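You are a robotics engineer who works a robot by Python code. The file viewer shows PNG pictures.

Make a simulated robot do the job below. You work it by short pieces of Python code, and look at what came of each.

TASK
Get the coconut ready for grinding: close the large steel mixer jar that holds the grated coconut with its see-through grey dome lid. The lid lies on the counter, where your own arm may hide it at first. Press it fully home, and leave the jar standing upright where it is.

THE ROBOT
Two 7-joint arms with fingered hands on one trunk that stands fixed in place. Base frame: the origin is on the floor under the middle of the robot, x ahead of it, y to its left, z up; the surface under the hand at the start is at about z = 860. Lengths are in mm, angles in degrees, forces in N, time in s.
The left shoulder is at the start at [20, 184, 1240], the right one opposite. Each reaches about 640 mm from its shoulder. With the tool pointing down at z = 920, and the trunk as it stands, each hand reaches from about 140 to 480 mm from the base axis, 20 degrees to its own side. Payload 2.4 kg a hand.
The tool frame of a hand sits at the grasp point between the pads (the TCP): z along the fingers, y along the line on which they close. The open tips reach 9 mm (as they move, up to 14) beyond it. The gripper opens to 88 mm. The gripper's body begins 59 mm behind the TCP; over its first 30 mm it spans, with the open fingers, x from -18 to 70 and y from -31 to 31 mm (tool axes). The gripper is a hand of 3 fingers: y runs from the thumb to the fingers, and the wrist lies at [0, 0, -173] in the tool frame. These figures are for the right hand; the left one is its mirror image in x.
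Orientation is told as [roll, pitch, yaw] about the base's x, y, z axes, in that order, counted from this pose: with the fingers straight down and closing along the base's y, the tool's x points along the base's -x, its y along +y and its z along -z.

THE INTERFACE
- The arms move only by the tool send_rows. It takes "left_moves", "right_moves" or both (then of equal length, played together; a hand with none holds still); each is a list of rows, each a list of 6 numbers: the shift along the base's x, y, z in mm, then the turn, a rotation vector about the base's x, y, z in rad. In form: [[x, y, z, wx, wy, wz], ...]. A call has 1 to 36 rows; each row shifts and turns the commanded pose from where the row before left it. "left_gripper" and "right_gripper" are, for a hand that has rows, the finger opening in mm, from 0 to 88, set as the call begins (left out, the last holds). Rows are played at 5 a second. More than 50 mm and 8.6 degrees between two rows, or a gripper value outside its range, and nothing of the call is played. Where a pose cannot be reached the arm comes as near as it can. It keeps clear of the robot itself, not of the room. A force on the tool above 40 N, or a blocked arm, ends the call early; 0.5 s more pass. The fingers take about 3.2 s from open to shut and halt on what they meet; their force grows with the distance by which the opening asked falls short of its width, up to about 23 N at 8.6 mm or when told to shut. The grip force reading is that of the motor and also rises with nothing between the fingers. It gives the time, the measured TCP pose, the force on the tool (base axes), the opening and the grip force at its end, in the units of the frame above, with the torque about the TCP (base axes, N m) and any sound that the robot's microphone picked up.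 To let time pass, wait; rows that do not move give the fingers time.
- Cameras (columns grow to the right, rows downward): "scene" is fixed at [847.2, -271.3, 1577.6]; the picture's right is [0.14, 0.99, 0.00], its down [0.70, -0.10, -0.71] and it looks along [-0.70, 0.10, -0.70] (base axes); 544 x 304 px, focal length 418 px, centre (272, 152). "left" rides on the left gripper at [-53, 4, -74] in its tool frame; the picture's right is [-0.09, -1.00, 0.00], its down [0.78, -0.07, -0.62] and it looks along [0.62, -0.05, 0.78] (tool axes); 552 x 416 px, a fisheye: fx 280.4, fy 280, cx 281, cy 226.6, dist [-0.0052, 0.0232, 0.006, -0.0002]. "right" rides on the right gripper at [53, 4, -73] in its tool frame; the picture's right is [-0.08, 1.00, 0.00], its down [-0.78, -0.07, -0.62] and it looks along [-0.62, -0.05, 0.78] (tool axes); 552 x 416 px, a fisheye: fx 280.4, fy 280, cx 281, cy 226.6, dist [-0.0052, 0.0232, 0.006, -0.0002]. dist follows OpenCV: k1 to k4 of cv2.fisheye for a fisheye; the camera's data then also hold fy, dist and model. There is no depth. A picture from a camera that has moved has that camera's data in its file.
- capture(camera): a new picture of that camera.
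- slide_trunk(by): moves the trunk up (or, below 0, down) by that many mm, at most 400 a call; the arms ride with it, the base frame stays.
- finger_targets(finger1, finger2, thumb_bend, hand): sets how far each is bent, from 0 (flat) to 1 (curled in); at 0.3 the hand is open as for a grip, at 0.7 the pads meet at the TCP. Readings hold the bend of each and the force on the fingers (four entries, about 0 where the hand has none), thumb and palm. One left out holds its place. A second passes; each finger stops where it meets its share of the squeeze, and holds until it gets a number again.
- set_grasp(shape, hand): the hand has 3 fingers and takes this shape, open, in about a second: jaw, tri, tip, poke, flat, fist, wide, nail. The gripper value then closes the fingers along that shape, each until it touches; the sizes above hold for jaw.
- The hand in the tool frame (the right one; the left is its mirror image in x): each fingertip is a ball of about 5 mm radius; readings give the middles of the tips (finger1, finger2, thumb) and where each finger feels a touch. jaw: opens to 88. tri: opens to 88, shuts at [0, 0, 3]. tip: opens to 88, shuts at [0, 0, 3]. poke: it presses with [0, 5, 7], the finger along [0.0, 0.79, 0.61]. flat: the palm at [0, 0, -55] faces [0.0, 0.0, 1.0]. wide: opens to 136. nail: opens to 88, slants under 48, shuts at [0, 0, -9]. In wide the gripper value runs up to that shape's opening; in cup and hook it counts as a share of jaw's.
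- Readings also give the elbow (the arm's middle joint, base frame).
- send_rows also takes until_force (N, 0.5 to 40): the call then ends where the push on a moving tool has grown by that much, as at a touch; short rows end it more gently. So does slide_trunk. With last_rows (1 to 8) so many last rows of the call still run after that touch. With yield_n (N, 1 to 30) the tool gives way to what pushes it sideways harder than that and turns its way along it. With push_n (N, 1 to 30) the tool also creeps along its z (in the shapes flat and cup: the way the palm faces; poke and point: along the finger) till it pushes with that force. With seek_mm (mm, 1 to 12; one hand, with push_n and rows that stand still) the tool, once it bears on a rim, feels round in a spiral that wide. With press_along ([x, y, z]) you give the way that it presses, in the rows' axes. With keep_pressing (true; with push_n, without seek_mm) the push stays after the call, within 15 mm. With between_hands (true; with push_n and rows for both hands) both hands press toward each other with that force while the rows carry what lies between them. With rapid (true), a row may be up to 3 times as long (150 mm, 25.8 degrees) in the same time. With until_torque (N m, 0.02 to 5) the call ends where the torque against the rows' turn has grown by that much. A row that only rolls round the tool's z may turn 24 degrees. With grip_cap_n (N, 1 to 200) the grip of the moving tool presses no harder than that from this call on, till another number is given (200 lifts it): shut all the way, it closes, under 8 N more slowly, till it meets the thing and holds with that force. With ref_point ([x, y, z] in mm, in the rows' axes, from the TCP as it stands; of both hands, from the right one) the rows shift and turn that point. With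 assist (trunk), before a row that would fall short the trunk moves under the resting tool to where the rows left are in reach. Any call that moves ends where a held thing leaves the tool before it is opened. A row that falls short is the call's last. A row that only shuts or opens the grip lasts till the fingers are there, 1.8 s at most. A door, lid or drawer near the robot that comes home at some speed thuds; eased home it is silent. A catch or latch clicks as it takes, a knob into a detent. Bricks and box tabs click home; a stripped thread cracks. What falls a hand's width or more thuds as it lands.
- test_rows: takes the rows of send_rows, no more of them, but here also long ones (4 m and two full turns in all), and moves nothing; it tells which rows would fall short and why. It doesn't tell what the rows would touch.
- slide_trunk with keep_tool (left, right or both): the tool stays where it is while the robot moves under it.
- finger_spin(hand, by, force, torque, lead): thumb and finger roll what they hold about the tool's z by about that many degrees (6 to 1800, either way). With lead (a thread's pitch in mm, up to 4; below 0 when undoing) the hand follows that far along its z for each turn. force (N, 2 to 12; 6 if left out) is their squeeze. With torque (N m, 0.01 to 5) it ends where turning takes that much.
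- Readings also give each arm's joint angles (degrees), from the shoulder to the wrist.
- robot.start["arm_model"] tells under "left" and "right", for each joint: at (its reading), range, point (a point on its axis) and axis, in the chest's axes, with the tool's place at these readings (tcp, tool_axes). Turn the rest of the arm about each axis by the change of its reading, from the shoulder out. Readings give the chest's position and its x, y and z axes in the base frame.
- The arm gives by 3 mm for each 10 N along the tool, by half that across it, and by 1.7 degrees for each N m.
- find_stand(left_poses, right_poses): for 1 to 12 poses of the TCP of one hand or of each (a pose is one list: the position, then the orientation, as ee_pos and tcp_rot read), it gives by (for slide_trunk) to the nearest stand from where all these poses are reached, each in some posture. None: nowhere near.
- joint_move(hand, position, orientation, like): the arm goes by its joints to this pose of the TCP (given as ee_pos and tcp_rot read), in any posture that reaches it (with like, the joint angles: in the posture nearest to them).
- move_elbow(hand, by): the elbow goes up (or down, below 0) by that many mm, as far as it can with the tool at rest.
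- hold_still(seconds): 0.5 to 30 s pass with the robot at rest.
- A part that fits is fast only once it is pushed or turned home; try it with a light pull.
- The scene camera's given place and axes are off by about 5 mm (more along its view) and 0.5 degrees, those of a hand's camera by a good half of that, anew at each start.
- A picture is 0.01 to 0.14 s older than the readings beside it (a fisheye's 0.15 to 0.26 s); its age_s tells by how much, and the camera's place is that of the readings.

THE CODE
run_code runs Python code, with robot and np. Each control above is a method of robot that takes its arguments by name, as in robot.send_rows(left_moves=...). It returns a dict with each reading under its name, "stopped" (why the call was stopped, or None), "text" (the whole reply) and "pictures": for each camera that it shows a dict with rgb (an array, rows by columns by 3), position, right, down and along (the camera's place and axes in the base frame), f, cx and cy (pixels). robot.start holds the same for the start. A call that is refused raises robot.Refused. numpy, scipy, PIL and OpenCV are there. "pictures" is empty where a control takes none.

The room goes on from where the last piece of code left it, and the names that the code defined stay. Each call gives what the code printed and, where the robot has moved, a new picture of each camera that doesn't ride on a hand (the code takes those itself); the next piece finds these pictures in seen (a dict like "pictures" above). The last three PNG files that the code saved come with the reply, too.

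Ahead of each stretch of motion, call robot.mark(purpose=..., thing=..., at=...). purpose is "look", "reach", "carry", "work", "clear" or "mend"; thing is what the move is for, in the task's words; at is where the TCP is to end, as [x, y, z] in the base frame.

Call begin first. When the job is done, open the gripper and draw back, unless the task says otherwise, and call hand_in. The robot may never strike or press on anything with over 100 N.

Request:
begin()

```text
The code runs in /workdir/runs/start0.
t: 0.0
left_ee_pos: [274.6, -28.4, 1215.4]
left_tcp_rot: [0.0, 0.0, 0.0]
left_force: [0.2, -0.2, -0.1]
left_wrist_torque: [0.01, -0.01, 0.02]
left_grip_width: 88.1
left_grasp_force: 0.0
left_shape: jaw
left_bend: [0.3, 0.3, 0.3]
left_finger forces: [0.1, 0.0, 0.0, 0.1, 0.1, 0.0]
left_fingertips: [[-8.4, 49.2, 2.7], [8.2, 49.0, 2.4], [0.5, -50.2, 2.8]]
left_joint angles: [127.4, 6.9, 81.7, 90.0, 127.1, 87.5, -10.4]
left_elbow: [216.3, 190.6, 1384.6]
right_ee_pos: [274.5, -369.7, 1209.9]
right_tcp_rot: [0.0, 0.0, 0.0]
right_force: [-0.9, -0.5, 0.5]
right_wrist_torque: [0.0, 0.03, 0.04]
right_grip_width: 87.9
right_grasp_force: 0.1
right_shape: jaw
right_bend: [0.3, 0.3, 0.3]
right_finger forces: [0.0, 0.1, 0.1, 0.1, 0.0, 0.0]
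right_fingertips: [[8.2, 48.7, 4.0], [-8.4, 48.5, 3.9], [-0.5, -50.3, 3.3]]
right_joint angles: [169.6, 21.2, -25.1, 96.2, -15.6, -65.7, -112.9]
right_elbow: [81.8, -279.1, 1448.5]
trunk travel left (down, up): [-453.0, 377.0]
chest position: [-0.7, 0.6, 1239.7]
chest axes: [[1.0, 0.0, -0.0002], [0.0, 1.0, 0.0001], [0.0002, -0.0001, 1.0]]
at 0 s; pictures: scene
```

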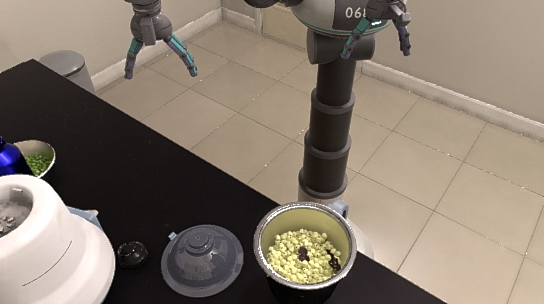

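```python
from PIL import Image
import cv2, json
print(robot.start.keys())
print(robot.start['arm_model'])
P={}
for c in ['scene','left','right']:
    r=robot.capture(camera=c)
    p=r['pictures'][c]; P[c]=p
    print(c,{k:v for k,v in p.items() if k!='rgb'})
    im=Image.fromarray(p['rgb']); s=3 if c=='scene' else 2
    im.resize((im.width*s,im.height*s),Image.LANCZOS).save(f'{c}0.png')
```

```text
dict_keys(['stopped', 'text', 't', 'left_ee_pos', 'left_tcp_rot', 'left_force', 'left_wrist_torque', 'left_grip_width', 'left_grasp_force', 'left_shape', 'left_bend', 'left_finger forces', 'left_fingertips', 'left_joint angles', 'left_elbow', 'right_ee_pos', 'right_tcp_rot', 'right_force', 'right_wrist_torque', 'right_grip_width', 'right_grasp_force', 'right_shape', 'right_bend', 'right_finger forces', 'right_fingertips', 'right_joint angles', 'right_elbow', 'trunk travel left (down, up)', 'chest position', 'chest axes', 'pictures', 'arm_model'])
{'left': {'at': [127.39, 6.85, 81.69, 90.01, 127.1, 87.52, -10.43], 'range': [[-66.0, 170.0], [-23.0, 147.0], [-147.0, 147.0], [2.0, 144.0], [-164.0, 164.0], [-115.0, 115.0], [-172.0, 172.0]], 'point': [[19.7, 123.3, 0.2], [19.7, 184.5, 0.2], [76.3, 193.0, 43.5], [213.1, 187.3, 143.3], [246.6, 121.0, 156.1], [273.9, -26.5, 149.6], [273.9, -26.5, 94.6]], 'axis': [[0.0, -1.0, 0.0001], [-0.6074, 0.0001, 0.7944], [-0.7887, -0.1194, -0.603], [0.5873, 0.1434, -0.7966], [-0.1813, 0.9825, 0.0431], [0.9834, 0.1815, 0.0005], [-0.0005, 0.0001, 1.0]], 'slides': [False, False, False, False, False, False, False], 'tcp': [273.9, -26.5, -23.5], 'tool_axes': [[-1.0, -0.0005, -0.0005], [-0.0005, 1.0, -0.0001], [0.0005, -0.0001, -1.0]]}, 'right': {'at': [169.6, 21.21, -25.12, 96.16, -15.63, -65.72, -112.89], 'range': [[-66.0, 170.0], [-23.0, 147.0], [-147.0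, 147.0], [2.0, 144.0], [-164.0, 164.0], [-115.0, 115.0], [-172.0, 172.0]], 'point': [[19.7, -123.0, 0.2], [19.7, -184.2, 0.3], [31.8, -210.1, 66.1], [82.5, -281.1, 211.4], [148.7, -316.7, 205.3], [274.8, -370.0, 143.6], [274.8, -370.0, 88.6]], 'axis': [[0.0, -1.0, 0.0001], [0.9836, 0.0, -0.1803], [0.1681, -0.3618, 0.917], [0.4767, 0.8441, 0.2456], [0.8398, -0.3548, -0.4109], [-0.3891, -0.9212, 0.0], [0.0003, -0.0002, -1.0]], 'slides': [False, False, False, False, False, False, False], 'tcp': [274.8, -370.0, -29.4], 'tool_axes': [[-1.0, 0.0001, -0.0003], [0.0001, 1.0, -0.0002], [0.0003, -0.0002, -1.0]]}}
scene {'position': array([ 847.2, -271.3, 1577.6]), 'right': array([0.1383, 0.9904, 0.    ]), 'down': array([ 0.6975, -0.0974, -0.7099]), 'along': array([-0.7031,  0.0982, -0.7043]), 'f': 417.6, 'cx': 272.0, 'cy': 152.0, 'age_s': 0.023}
left {'position': array([ 328.8,  -24.9, 1289.7]), 'right': array([ 0.0851, -0.9964, -0.0022]), 'down': array([-0.7806, -0.068 ,  0.6213]), 'along': array([-0.6192, -0.0513, -0.7835]), 'f': 280.4, 'cx': 281.0, 'cy': 226.6, 'fy': 280.0, 'dist': array([-0.0052,  0.0232,  0.006 , -0.0002]), 'model': 'fisheye', 'age_s': 0.221}
right {'position': array([ 222.1, -365.8, 1284.9]), 'right': array([8.440e-02, 9.964e-01, 1.000e-04]), 'down': array([ 0.7807, -0.0662,  0.6213]), 'along': array([ 0.619 , -0.0524, -0.7836]), 'f': 280.4, 'cx': 281.0, 'cy': 226.6, 'fy': 280.0, 'dist': array([-0.0052,  0.0232,  0.006 , -0.0002]), 'model': 'fisheye', 'age_s': 0.196}
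at 0 s; pictures: scene0.png, left0.png, right0.png
```

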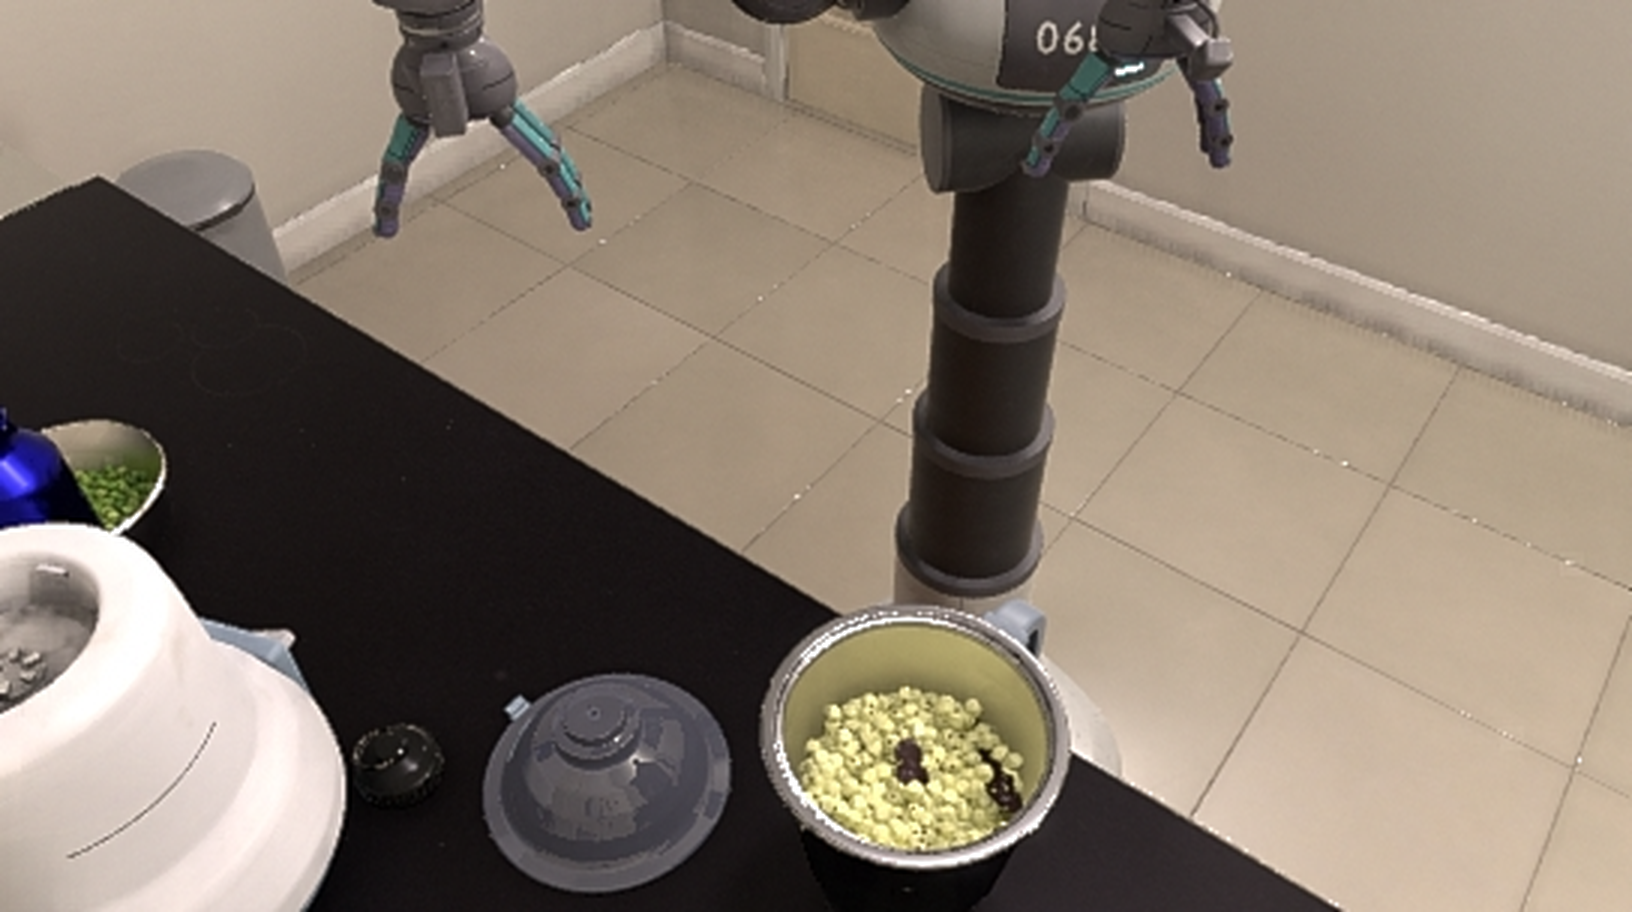

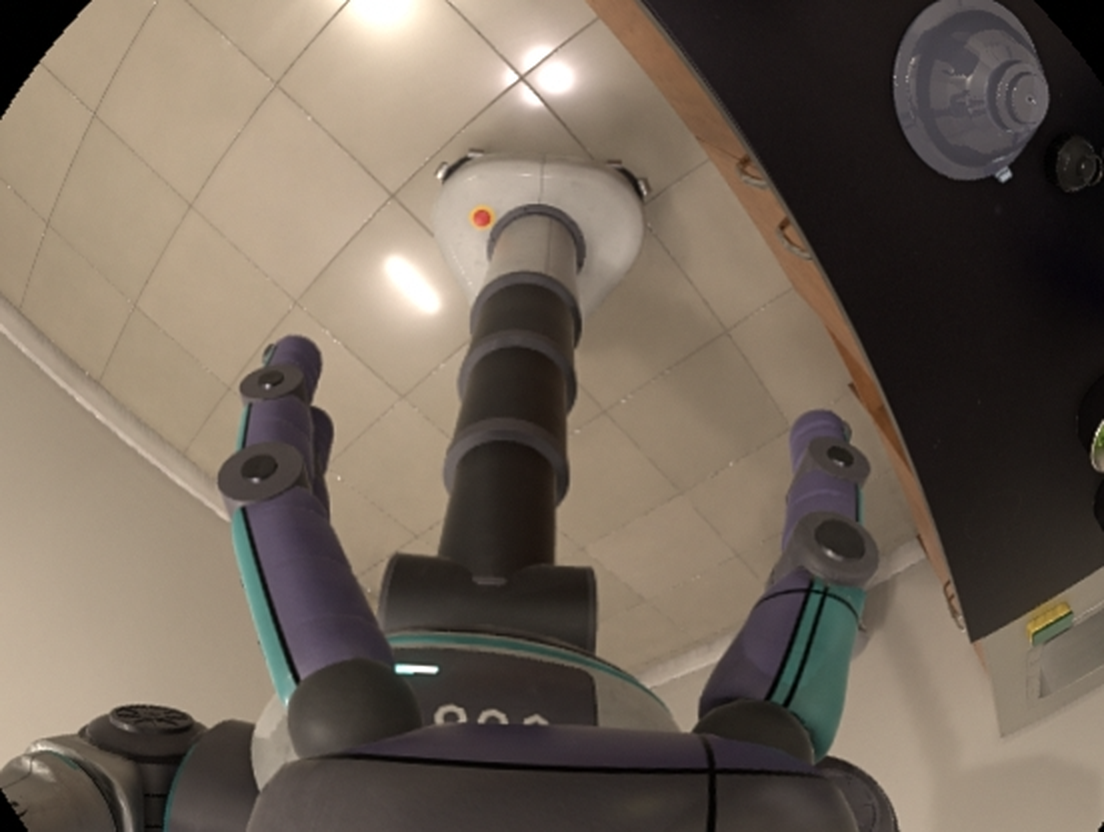

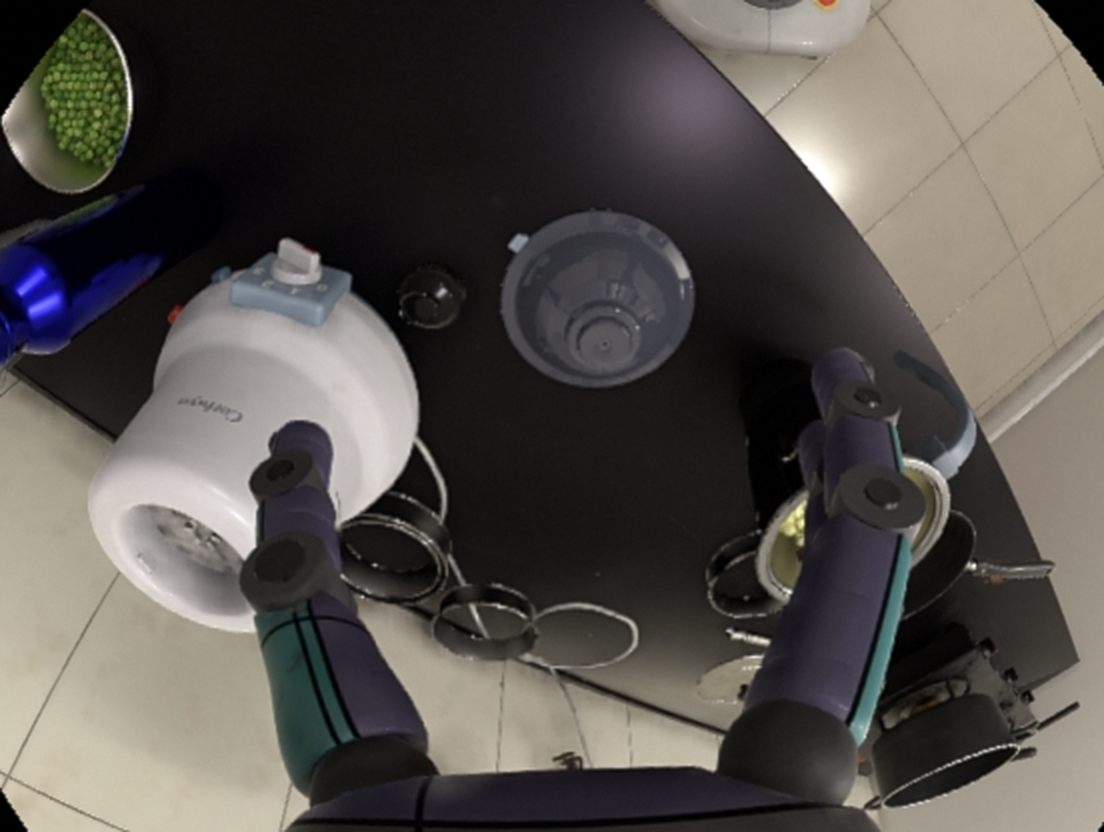

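```python
def proj(p,X):
    X=np.atleast_2d(np.array(X,float))-p['position']
    x=X@p['right']; y=X@p['down']; z=X@p['along']
    if p.get('model')=='fisheye':
        r=np.hypot(x,y); th=np.arctan2(r,z); k=p['dist']
        td=th*(1+k[0]*th**2+k[1]*th**4+k[2]*th**6+k[3]*th**8)
        s=td/np.maximum(r,1e-9)
        return np.stack([p['cx']+p['f']*x*s,p['cy']+p['fy']*y*s],1)
    return np.stack([p['cx']+p['f']*x/z,p['cy']+p['f']*y/z],1)
def ray(p,u,v):
    if p.get('model')=='fisheye':
        a=(u-p['cx'])/p['f']; b=(v-p['cy'])/p['fy']; td=np.hypot(a,b); th=td;k=p['dist']
        for i in range(30):
            th-= (th*(1+k[0]*th**2+k[1]*th**4+k[2]*th**6+k[3]*th**8)-td)/(1+3*k[0]*th**2+5*k[1]*th**4+7*k[2]*th**6+9*k[3]*th**8)
        d=np.sin(th)*(a*p['right']+b*p['down'])/max(td,1e-9)+np.cos(th)*p['along']
    else:
        d=(u-p['cx'])/p['f']*p['right']+(v-p['cy'])/p['f']*p['down']+p['along']
    return d/np.linalg.norm(d)
def onz(p,u,v,z):
    d=ray(p,u,v); return p['position']+d*(z-p['position'][2])/d[2]
def tri(obs):
    A=np.zeros((3,3));b=np.zeros(3)
    for p,u,v in obs:
        d=ray(p,u,v);M=np.eye(3)-np.outer(d,d);A+=M;b+=M@p['position']
    X=np.linalg.solve(A,b)
    return X,[np.round(proj(p,X)[0]-[u,v],1) for p,u,v in obs]
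def crop(p,x0,y0,x1,y1,s,name,gamma=1.0,pts=None,grid=10):
    a=p['rgb'][y0:y1,x0:x1].astype(float)/255
    a=(a**gamma*255).astype(np.uint8)
    a=cv2.resize(a,None,fx=s,fy=s,interpolation=cv2.INTER_CUBIC)
    if grid:
        for x in range((x0//grid+1)*grid,x1,grid):
            X=int((x-x0+.5)*s); cv2.line(a,(X,0),(X,8),(255,255,0),1); cv2.putText(a,str(x),(X-12,20),0,0.38,(255,255,0),1)
        for y in range((y0//grid+1)*grid,y1,grid):
            Y=int((y-y0+.5)*s); cv2.line(a,(0,Y),(8,Y),(255,255,0),1); cv2.putText(a,str(y),(10,Y+4),0,0.38,(255,255,0),1)
    if pts is not None:
        cols=[(255,0,0),(0,255,0),(0,200,255),(255,0,255),(255,255,0)]
        for i,Q in enumerate(pts):
            for u,v in np.atleast_2d(Q):
                cv2.circle(a,(int(round((u-x0+.5)*s-.5)),int(round((v-y0+.5)*s-.5))),1,cols[i%5],-1)
    Image.fromarray(a).save(name)
crop(P['scene'],150,190,370,304,7,'a.png',0.7)
crop(P['right'],240,95,360,205,9,'b.png',0.7)
crop(P['left'],435,0,552,105,9,'c.png',0.7)
```

```text
at 0 s; pictures: a.png, b.png, c.png
```

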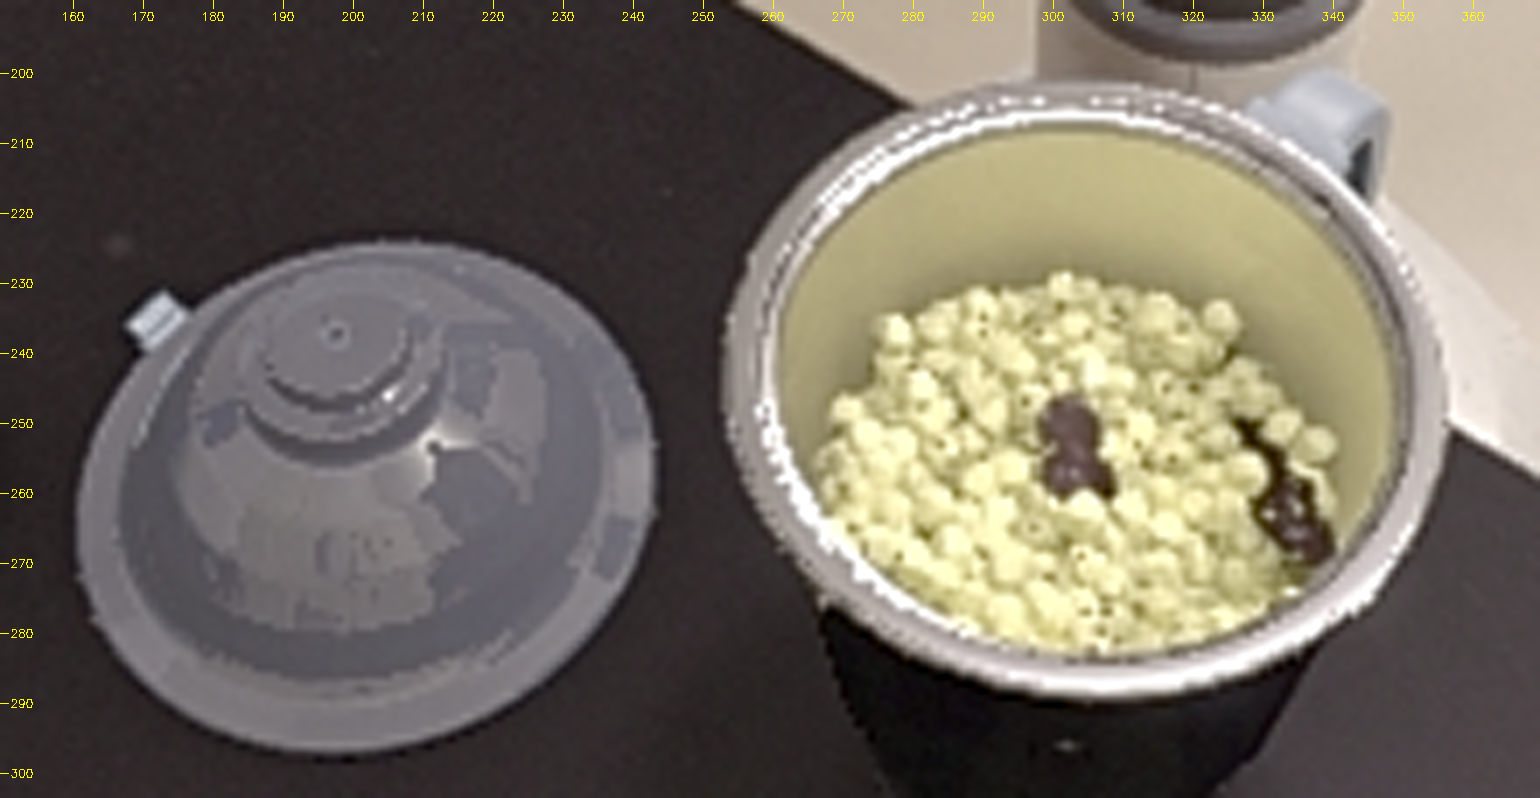

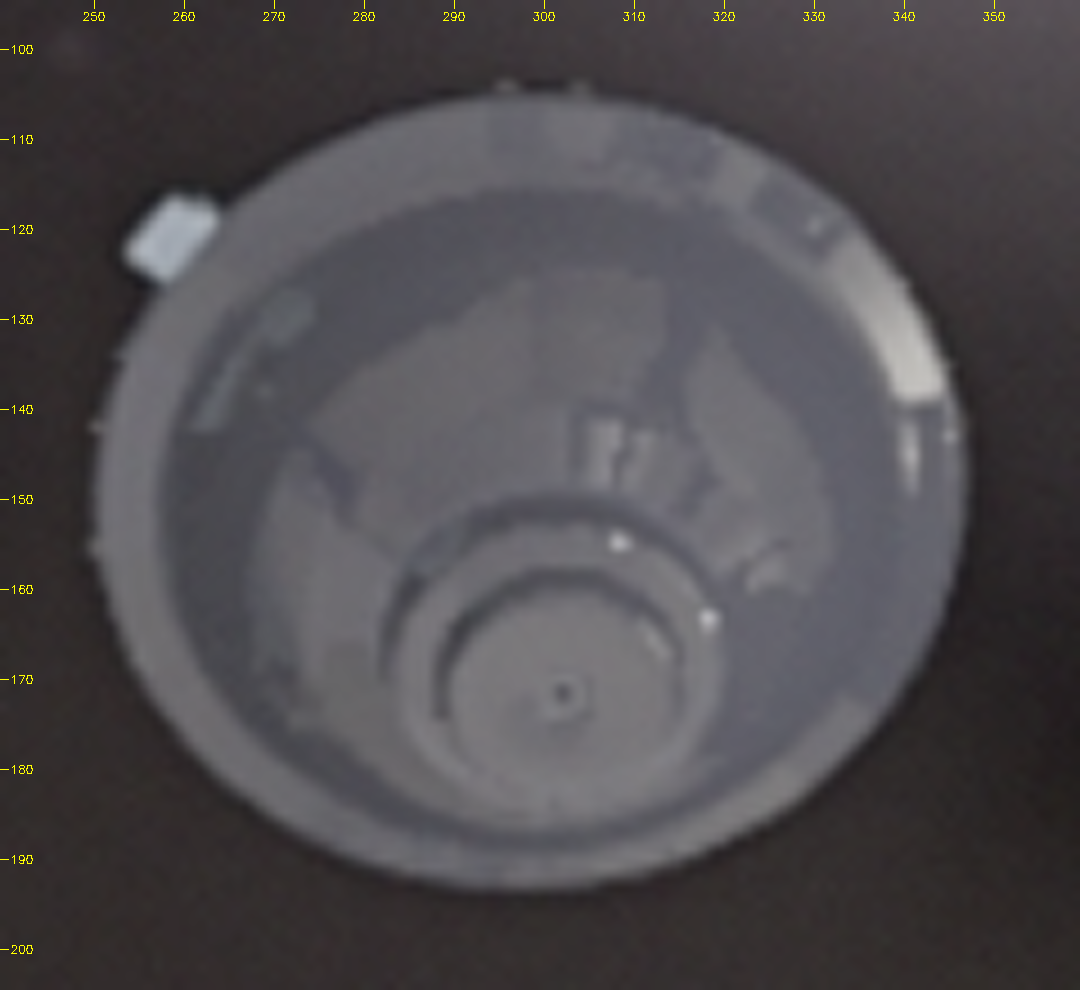

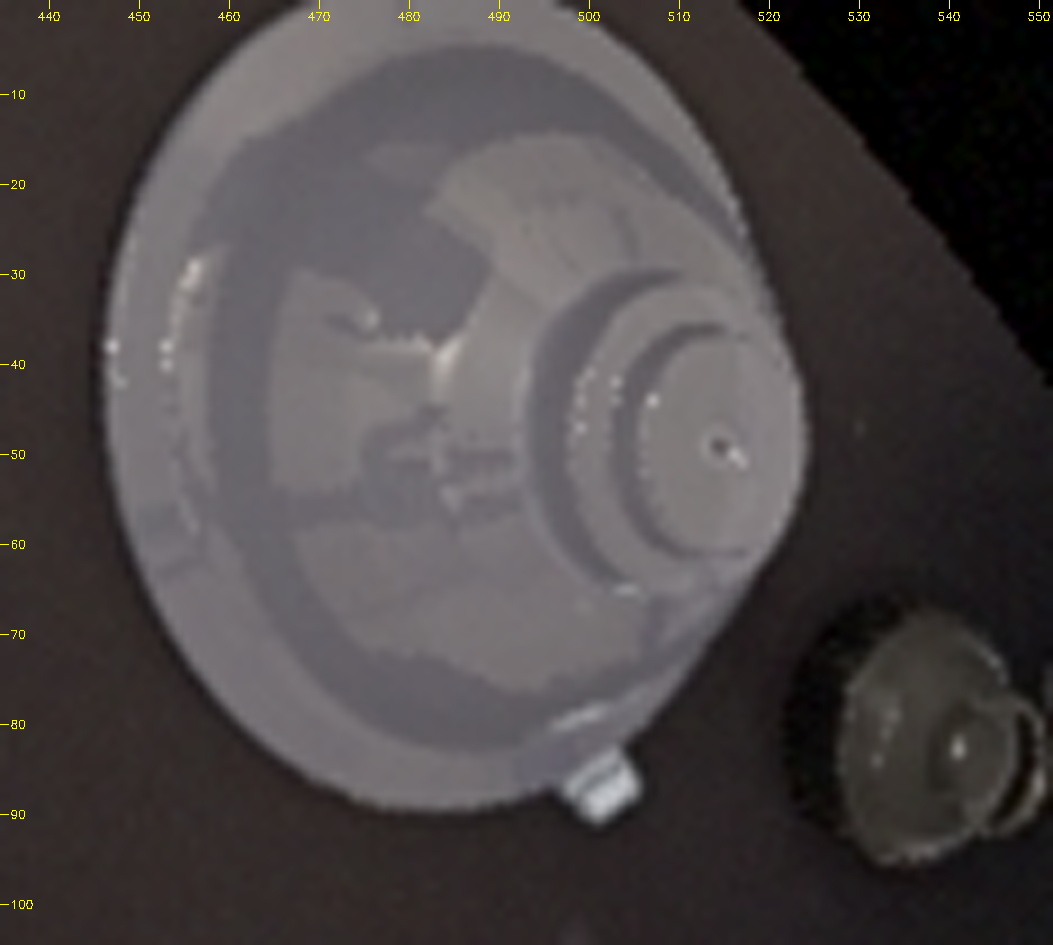

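```python
S,R,L=P['scene'],P['right'],P['left']
print(tri([(S,197.6,237.2),(R,302.1,171.5),(L,514.5,49.1)]))
print(tri([(R,302.1,171.5),(L,514.5,49.1)]))
print(tri([(S,172,235.5),(R,258.7,121),(L,501.5,87)]))
from scipy.optimize import least_squares
def px(pts,x0,y0,s): return np.array([[ (a+.5)/s-.5+x0,(b+.5)/s-.5+y0] for a,b in pts])
def circ(c,r,n=180):
    t=np.linspace(0,2*np.pi,n,endpoint=False)
    return np.stack([c[0]+r*np.cos(t),c[1]+r*np.sin(t),np.full(n,c[2])],1)
def fitc(obs,x0):
    def f(x):
        o=[]
        for p,pts in obs:
            for u,v in pts:
                X=onz(p,u,v,x[2]); o.append(np.hypot(X[0]-x[0],X[1]-x[1])-x[3])
        return o
    s=least_squares(f,x0); return np.round(s.x,1),np.round(np.std(s.fun),2)
lS=px([(76,520),(100,630),(200,722),(340,755),(500,712),(600,620),(656,470),(620,345),(520,265),(400,238),(280,260),(130,375)],150,190,7)
lR=px([(95,500),(130,345),(300,160),(540,94),(750,145),(900,285),(968,460),(930,640),(760,830),(520,893),(300,835),(140,675)],240,95,9)
lL=px([(103,380),(140,180),(250,30),(140,560),(260,745),(430,813),(540,795),(680,100),(750,250)],435,0,9)
print('lid rim',fitc([(S,lS),(R,lR),(L,lL)],[380,-350,870,80]))
print('lid rim RL',fitc([(R,lR),(L,lL)],[380,-350,870,80]))
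crop(R,360,160,500,320,7,'b.png',0.6)
```

```text
(array([ 400.10431118, -349.19437841,  932.92192106]), [array([-1.9, -1. ]), array([ 1.5, -2.7]), array([ 0.5, -3.3])])
(array([ 398.52906218, -350.45602784,  935.44116261]), [array([ 0.6, -2.8]), array([ 2. , -1.8])])
(array([ 341.22727435, -408.06782274,  864.34365332]), [array([-1.6, -1.1]), array([ 1.3, -2.7]), array([ 0.6, -3. ])])
lid rim (array([ 401.4, -349.4,  862. ,   79.6]), np.float64(3.59))
lid rim RL (array([ 399.9, -350.9,  863.9,   79.1]), np.float64(3.65))
at 0 s; pictures: b.png
```

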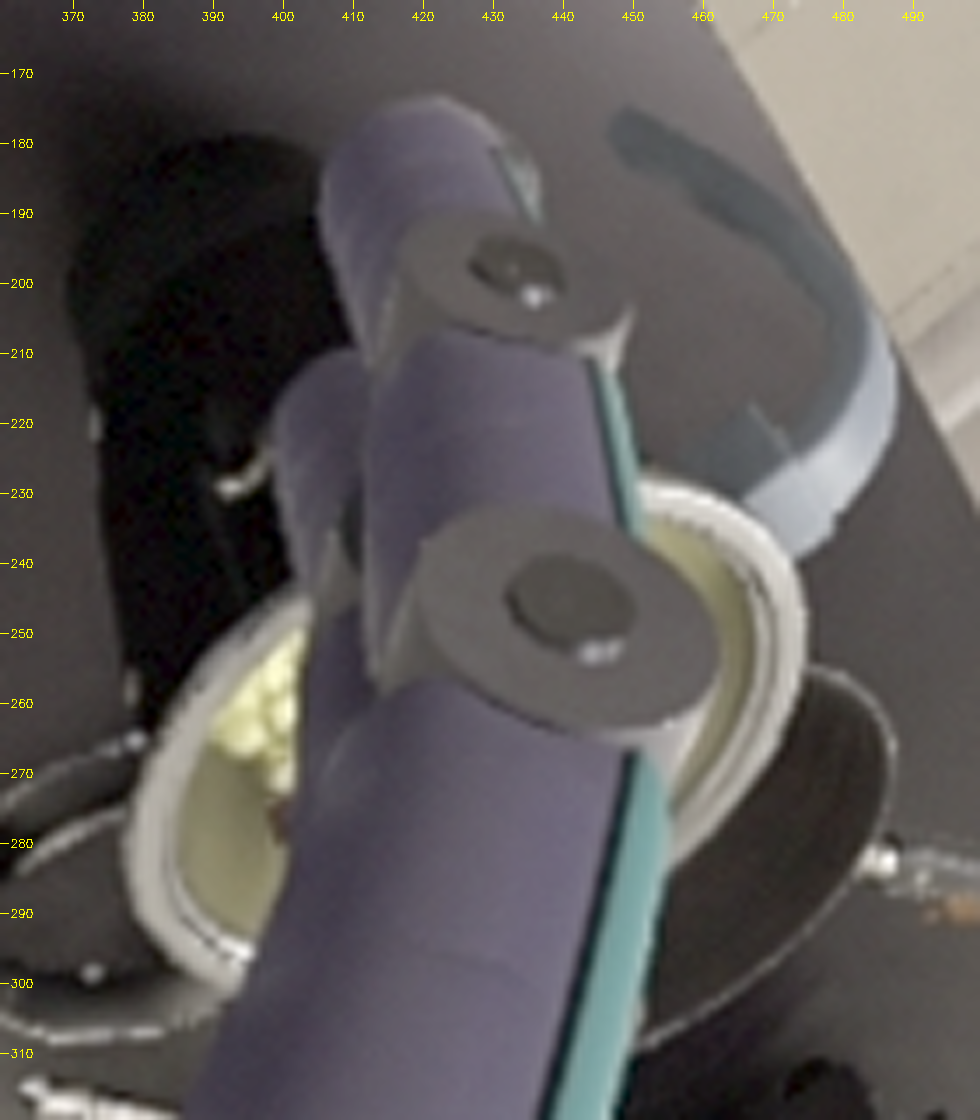

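```python
jS=px([(722,380),(745,270),(830,168),(940,105),(1080,80),(1200,96),(1370,205),(1430,300),(1449,400),(1420,530),(1320,635),(1200,688),(1090,702),(960,682),(830,606),(750,490)],150,190,7)
jR=px([(125,830),(150,745),(215,655),(300,594),(660,475),(740,500),(790,560),(807,640),(780,740),(720,820),(680,860),(215,998),(160,950),(133,890)],360,160,7)
print('jar',fitc([(S,jS),(R,jR)],[450,-150,1030,80]))
for z in [1020,1030,1040,1050,1060,1070]:
    out=[]
    for p,pts in [(S,jS),(R,jR)]:
        Q=np.array([onz(p,u,v,z) for u,v in pts])
        s=least_squares(lambda x:np.hypot(Q[:,0]-x[0],Q[:,1]-x[1])-x[2],[450,-150,80]); out.append((np.round(s.x,1),round(np.std(s.fun),2)))
    print(z,out)
for z in [855,860,865,870,875,880]:
    out=[]
    for p,pts in [(S,lS),(R,lR),(L,lL)]:
        Q=np.array([onz(p,u,v,z) for u,v in pts])
        s=least_squares(lambda x:np.hypot(Q[:,0]-x[0],Q[:,1]-x[1])-x[2],[400,-350,80]); out.append((np.round(s.x,1),float(round(np.std(s.fun),2))))
    print(z,out)
for p,uv,nm,box,s in [(R,(302.1,171.5),'b.png',(240,95,360,205),9),(L,(514.5,49.1),'c.png',(435,0,552,105),9),(S,(197.6,237.2),'a.png',(150,210,260,304),10)]:
    c=onz(p,*uv,934); print(c)
    crop(p,*box,s,nm,0.7,[proj(p,circ(c,17.5)),proj(p,circ(c-[0,0,8],24.5)),proj(p,circ(c-[0,0,20],25)),proj(p,circ(c-[0,0,68],79))])
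```

```text
jar (array([ 509.1, -177.8, 1042.3,   77.5]), np.float64(2.59))
1020 [(array([ 494. , -170.5,   80.4]), np.float64(0.9)), (array([ 536.9, -163.3,   85.2]), np.float64(1.27))]
1030 [(array([ 500.3, -172.3,   79. ]), np.float64(0.88)), (array([ 525., -171.,   82.]), np.float64(1.22))]
1040 [(array([ 506.7, -174.1,   77.5]), np.float64(0.87)), (array([ 513.1, -178.6,   78.8]), np.float64(1.17))]
1050 [(array([ 513. , -175.9,   76.1]), np.float64(0.85)), (array([ 501.3, -186.3,   75.6]), np.float64(1.12))]
1060 [(array([ 519.3, -177.8,   74.6]), np.float64(0.84)), (array([ 489.4, -193.9,   72.3]), np.float64(1.07))]
1070 [(array([ 525.7, -179.6,   73.2]), np.float64(0.82)), (array([ 477.5, -201.5,   69.1]), np.float64(1.03))]
855 [(array([ 398.4, -346.5,   80.7]), 0.53), (array([ 408.2, -351.9,   80.7]), 0.39), (array([ 395.8, -356. ,   79.9]), 0.65)]
860 [(array([ 401.5, -346. ,   80.2]), 0.52), (array([ 406. , -352. ,   79.8]), 0.39), (array([ 395. , -352.2,   79. ]), 0.64)]
865 [(array([ 404.6, -345.5,   79.6]), 0.52), (array([ 403.8, -352.2,   78.8]), 0.39), (array([ 394.3, -348.4,   78.1]), 0.63)]
870 [(array([ 407.7, -344.9,   79. ]), 0.51), (array([ 401.7, -352.4,   77.9]), 0.38), (array([ 393.5, -344.6,   77.1]), 0.62)]
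875 [(array([ 410.8, -344.4,   78.5]), 0.51), (array([ 399.5, -352.5,   77. ]), 0.38), (array([ 392.7, -340.8,   76.2]), 0.62)]
880 [(array([ 413.9, -343.9,   77.9]), 0.51), (array([ 397.3, -352.7,   76. ]), 0.37), (array([ 391.9, -337. ,   75.3]), 0.61)]
[ 403.58564247 -351.51667778  934.        ]
[ 395.0558252  -349.01168707  934.        ]
[ 403.47235922 -345.67158653  934.        ]
at 0 s; pictures: b.png, c.png, a.png
```

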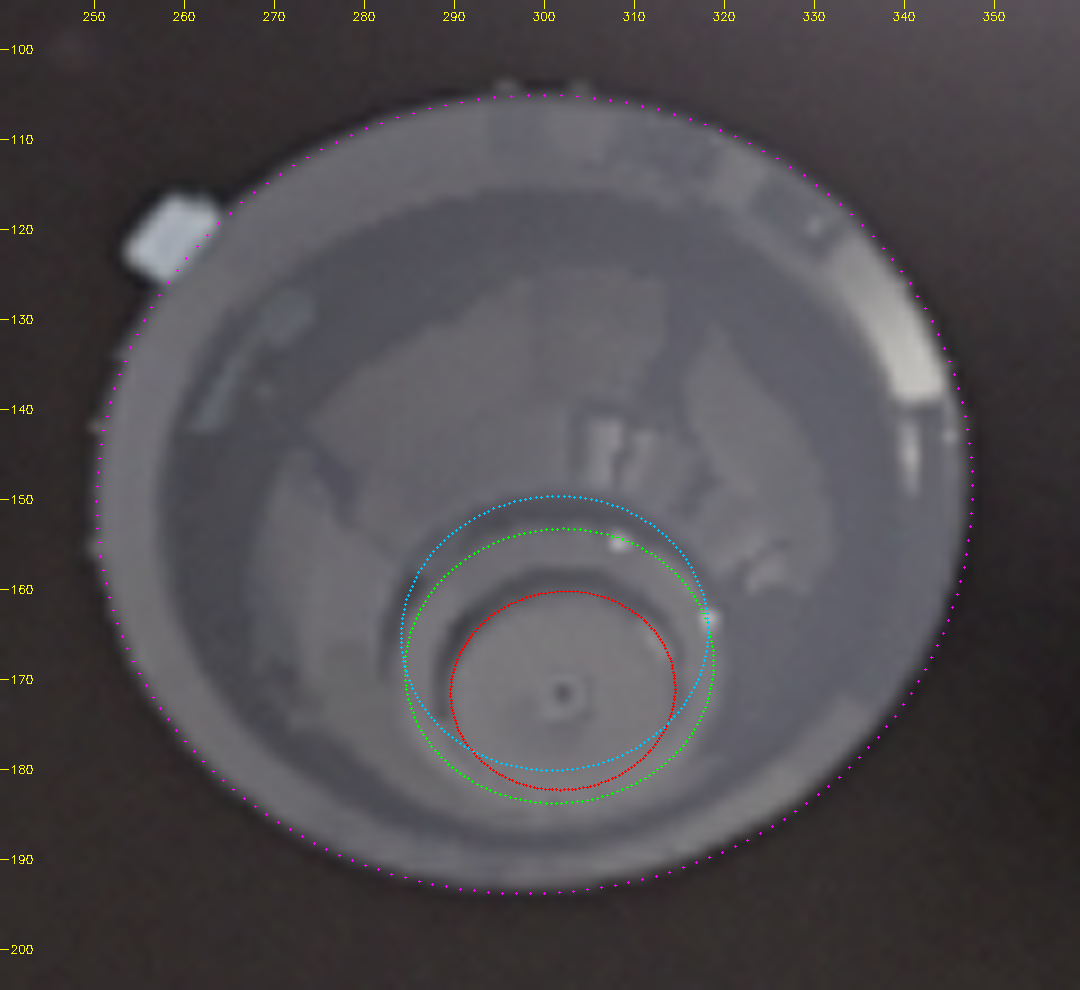

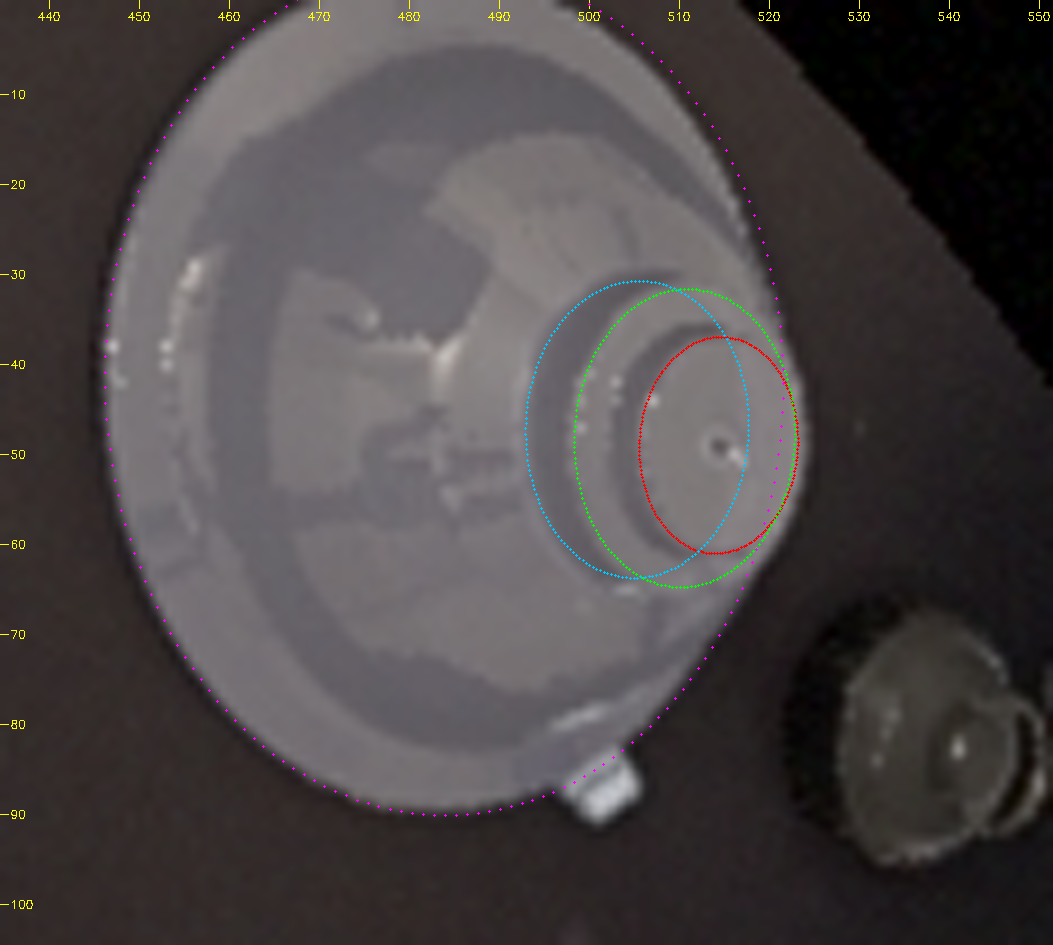

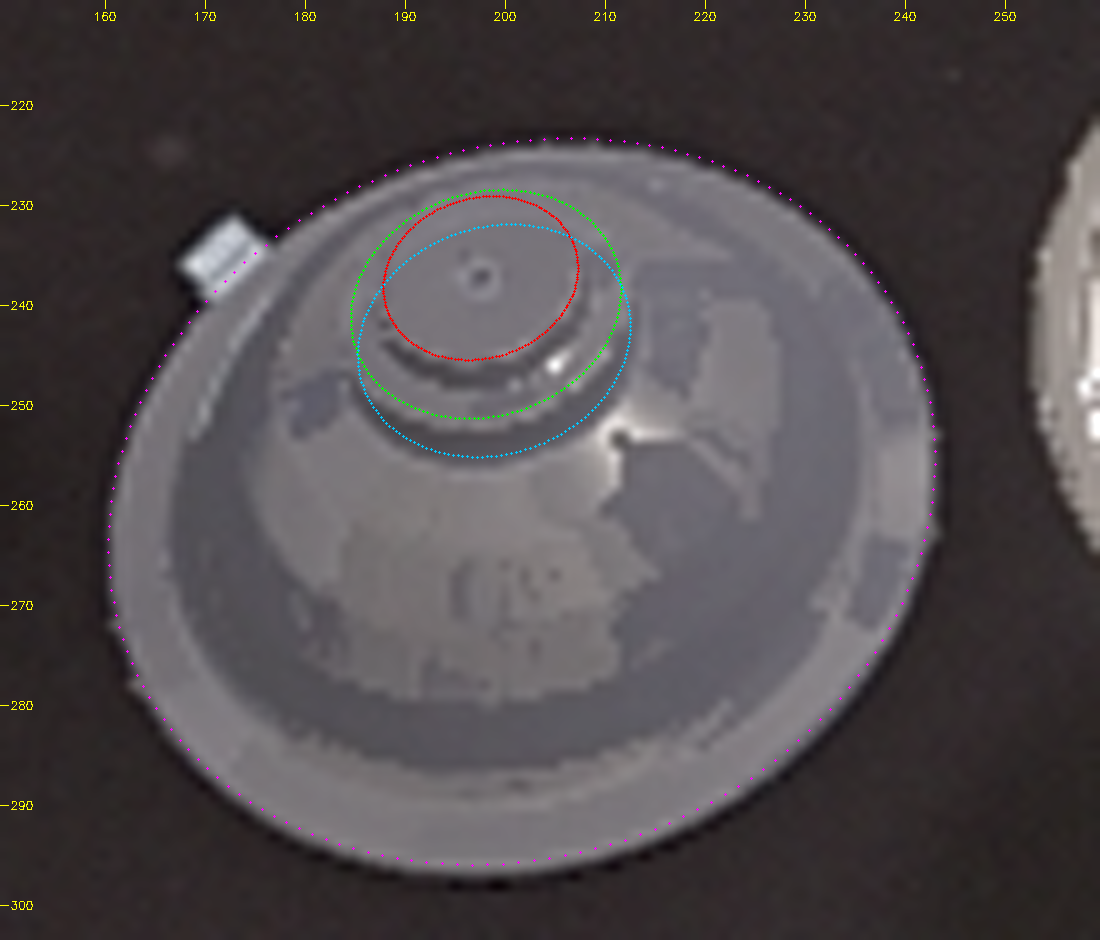

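```python
for pit in [0,-8,-12,-16,-20,-25]:
    r=robot.find_stand(right_poses=[[401,-350,925,0,pit,0],[401,-350,1130,0,pit,0],[512,-178,1135,0,pit,0],[512,-178,1090,0,pit,0]])
    print(pit,r['text'])
st=np.array(robot.start['right_ee_pos'])
for pit in [-12,-16,-20]:
    W=[st,np.array([395,-350,1010]),np.array([401,-350,925]),np.array([401,-350,1130]),np.array([512,-178,1135]),np.array([512,-178,1090])]
    rows=[list(W[i+1]-W[i])+[0,np.radians(pit) if i==0 else 0,0] for i in range(len(W)-1)]
    r=robot.test_rows(right_moves=[[float(a) for a in b] for b in rows]); print(pit,r)
```

```text
0 by: None
-8 by: None
-12 by: None
-16 by: None
-20 by: 0.0
-25 by: 0.0
-12 {'stopped': None, 'text': 'every row is in reach\nright fingertips at the last pose, as now bent (base frame): [[506.0, -129.0, 1084.0], [521.0, -129.0, 1088.0], [513.0, -228.0, 1087.0]]', 'every row is in reach': '', 'right fingertips at the last pose, as now bent (base frame)': [[506.0, -129.0, 1084.0], [521.0, -129.0, 1088.0], [513.0, -228.0, 1087.0]], 'pictures': {}}
-16 {'stopped': None, 'text': 'every row is in reach\nright fingertips at the last pose, as now bent (base frame): [[506.0, -129.0, 1084.0], [521.0, -129.0, 1088.0], [513.0, -228.0, 1087.0]]', 'every row is in reach': '', 'right fingertips at the last pose, as now bent (base frame)': [[506.0, -129.0, 1084.0], [521.0, -129.0, 1088.0], [513.0, -228.0, 1087.0]], 'pictures': {}}
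-20 {'stopped': None, 'text': 'every row is in reach\nright fingertips at the last pose, as now bent (base frame): [[506.0, -129.0, 1084.0], [522.0, -129.0, 1089.0], [514.0, -228.0, 1087.0]]', 'every row is in reach': '', 'right fingertips at the last pose, as now bent (base frame)': [[506.0, -129.0, 1084.0], [522.0, -129.0, 1089.0], [514.0, -228.0, 1087.0]], 'pictures': {}}
at 0 s; pictures: scene
```

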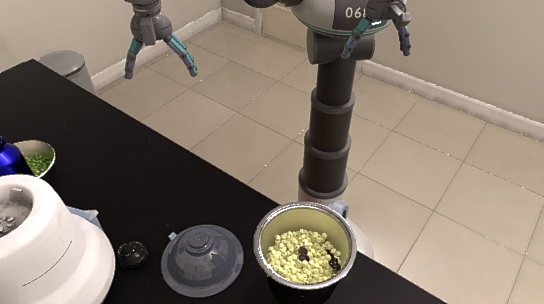

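```python
from scipy.spatial.transform import Rotation as Rot
R0=np.diag([-1.,1,-1])
def Rm(rpy): return Rot.from_euler('xyz',rpy,degrees=True).as_matrix()@R0
def ease(n):
    t=np.linspace(0,1,n+1); return (1-np.cos(np.pi*t))/2
def line(d,w=(0,0,0),n=8):
    s=np.diff(ease(n)); return [[float(x) for x in np.r_[np.array(d)*k,np.array(w)*k]] for k in s]
def show(r):
    print('stopped',r['stopped'])
    print('\n'.join(l for l in r['text'].split('\n') if not l.startswith(('left','chest','trunk'))))
tgt=np.array([398,-351,972.])
robot.mark(purpose='reach',thing='grey dome lid',at=[401,-351,927])
r=robot.send_rows(right_moves=line(tgt-st,(0,np.radians(-21),0),12),right_gripper=72)
show(r)
r=robot.capture(camera='right'); R1=r['pictures']['right']; print({k:v for k,v in R1.items() if k!='rgb'})
c=np.array([401,-350.5,934])
crop(R1,0,0,552,416,2,'b.png',0.7,[proj(R1,circ(c,17.5)),proj(R1,circ(c-[0,0,8],24.5)),proj(R1,circ(c-[0,0,20],25)),proj(R1,circ(c-[0,0,68],79))],grid=50)
```

```text
stopped None
t: 2.8
right_ee_pos: [398.8, -350.7, 971.3]
right_tcp_rot: [-0.1, -21.1, 0.0]
right_force: [-0.6, 0.2, -0.7]
right_wrist_torque: [0.01, -0.04, -0.01]
right_grip_width: 72.3
right_grasp_force: 0.0
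right_shape: jaw
right_bend: [0.37, 0.37, 0.37]
right_finger forces: [0.0, 0.1, 0.1, 0.0, 0.0, 0.0]
right_fingertips: [[7.5, 41.0, 3.2], [-7.5, 40.4, 3.8], [-0.1, -42.4, 3.3]]
right_joint angles: [118.6, 35.0, -1.3, 85.9, -17.1, -10.5, -108.1]
right_elbow: [205.3, -323.0, 1310.4]
right joints allow a turn about the tool's z of: [350.0, -100.0]
{'position': array([ 322.9, -345.9, 1021.3]), 'right': array([0.0808, 0.9963, 0.0272]), 'down': array([ 0.5027, -0.0642,  0.8621]), 'along': array([ 0.8607, -0.056 , -0.506 ]), 'f': 280.4, 'cx': 281.0, 'cy': 226.6, 'fy': 280.0, 'dist': array([-0.0052,  0.0232,  0.006 , -0.0002]), 'model': 'fisheye', 'age_s': 0.204}
at 3 s; pictures: scene, b.png
```

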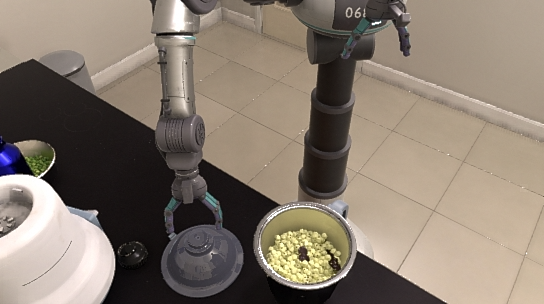

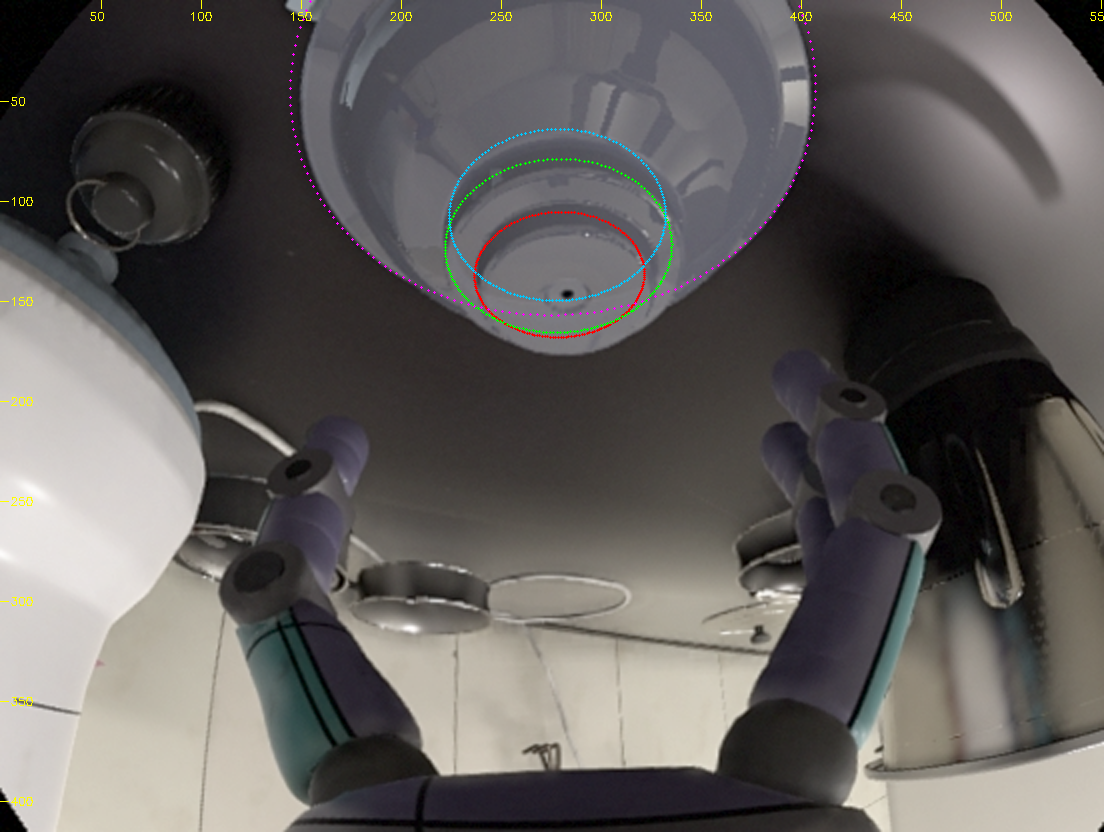

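```python
r1=r
S1=robot.capture(camera='scene')['pictures']['scene']
def tips(r,h='right'):
    return np.array(r[h+'_ee_pos'])+np.array(r[h+'_fingertips'])@Rm(r[h+'_tcp_rot']).T
def ball(p,c,rad):
    d=c-p['position']; d/=np.linalg.norm(d); a=np.cross(d,[0,0.3,1]);a/=np.linalg.norm(a);b=np.cross(d,a)
    t=np.linspace(0,2*np.pi,40); return proj(p,c+rad*(np.outer(np.cos(t),a)+np.outer(np.sin(t),b)))
print(r1.keys())
T=tips(r1);print(T)
crop(R1,200,50,360,190,7,'a.png',0.7)
crop(R1,120,160,450,270,4,'b.png',0.7,[ball(R1,t,5) for t in T])
crop(S1,150,180,260,304,9,'c.png',0.7,[ball(S1,t,5) for t in T])
print(tri([(R,302.1,171.5),(R1,283.3,146.7)]))
print(tri([(R,302.1,171.5),(R1,283.3,146.7),(S,197.6,237.2),(L,514.5,49.1)]))
```

```text
dict_keys(['stopped', 'text', 'taken', 'pictures'])
Traceback (most recent call last):
  File "code7", line 10, in <module>
    T=tips(r1);print(T)
  File "code7", line 5, in tips
    return np.array(r[h+'_ee_pos'])+np.array(r[h+'_fingertips'])@Rm(r[h+'_tcp_rot']).T
                    ~^^^^^^^^^^^^^
KeyError: 'right_ee_pos'
at 3 s; pictures: none, as the robot has not moved
```

```python
r1={'right_ee_pos':[398.8,-350.7,971.3],'right_tcp_rot':[-0.1,-21.1,0],'right_fingertips':[[7.5,41.0,3.2],[-7.5,40.4,3.8],[-0.1,-42.4,3.3]]}
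T=tips(r1);print(T)
crop(R1,200,50,360,190,7,'a.png',0.7)
crop(R1,120,160,450,270,4,'b.png',0.7,[ball(R1,t,5) for t in T])
crop(S1,150,180,260,304,9,'c.png',0.7,[ball(S1,t,5) for t in T])
print(tri([(R,302.1,171.5),(R1,283.3,146.7)]))
print(tri([(R,302.1,171.5),(R1,283.3,146.7),(S,197.6,237.2),(L,514.5,49.1)]))
```

```text
[[ 392.98059734 -309.7056475   965.54781645]
 [ 407.19052113 -310.30669378  970.38897429]
 [ 400.05464255 -393.105695    968.32629806]]
(array([ 402.98200446, -350.35855446,  935.77327623]), [array([0.9, 0.1]), array([-3. , -0.4])])
(array([ 400.8192714 , -348.89518497,  934.78293254]), [array([ 1.8, -1.6]), array([ 0. , -6.1]), array([-1.9, -1.3]), array([ 1.4, -3.7])])
at 3 s; pictures: a.png, b.png, c.png
```

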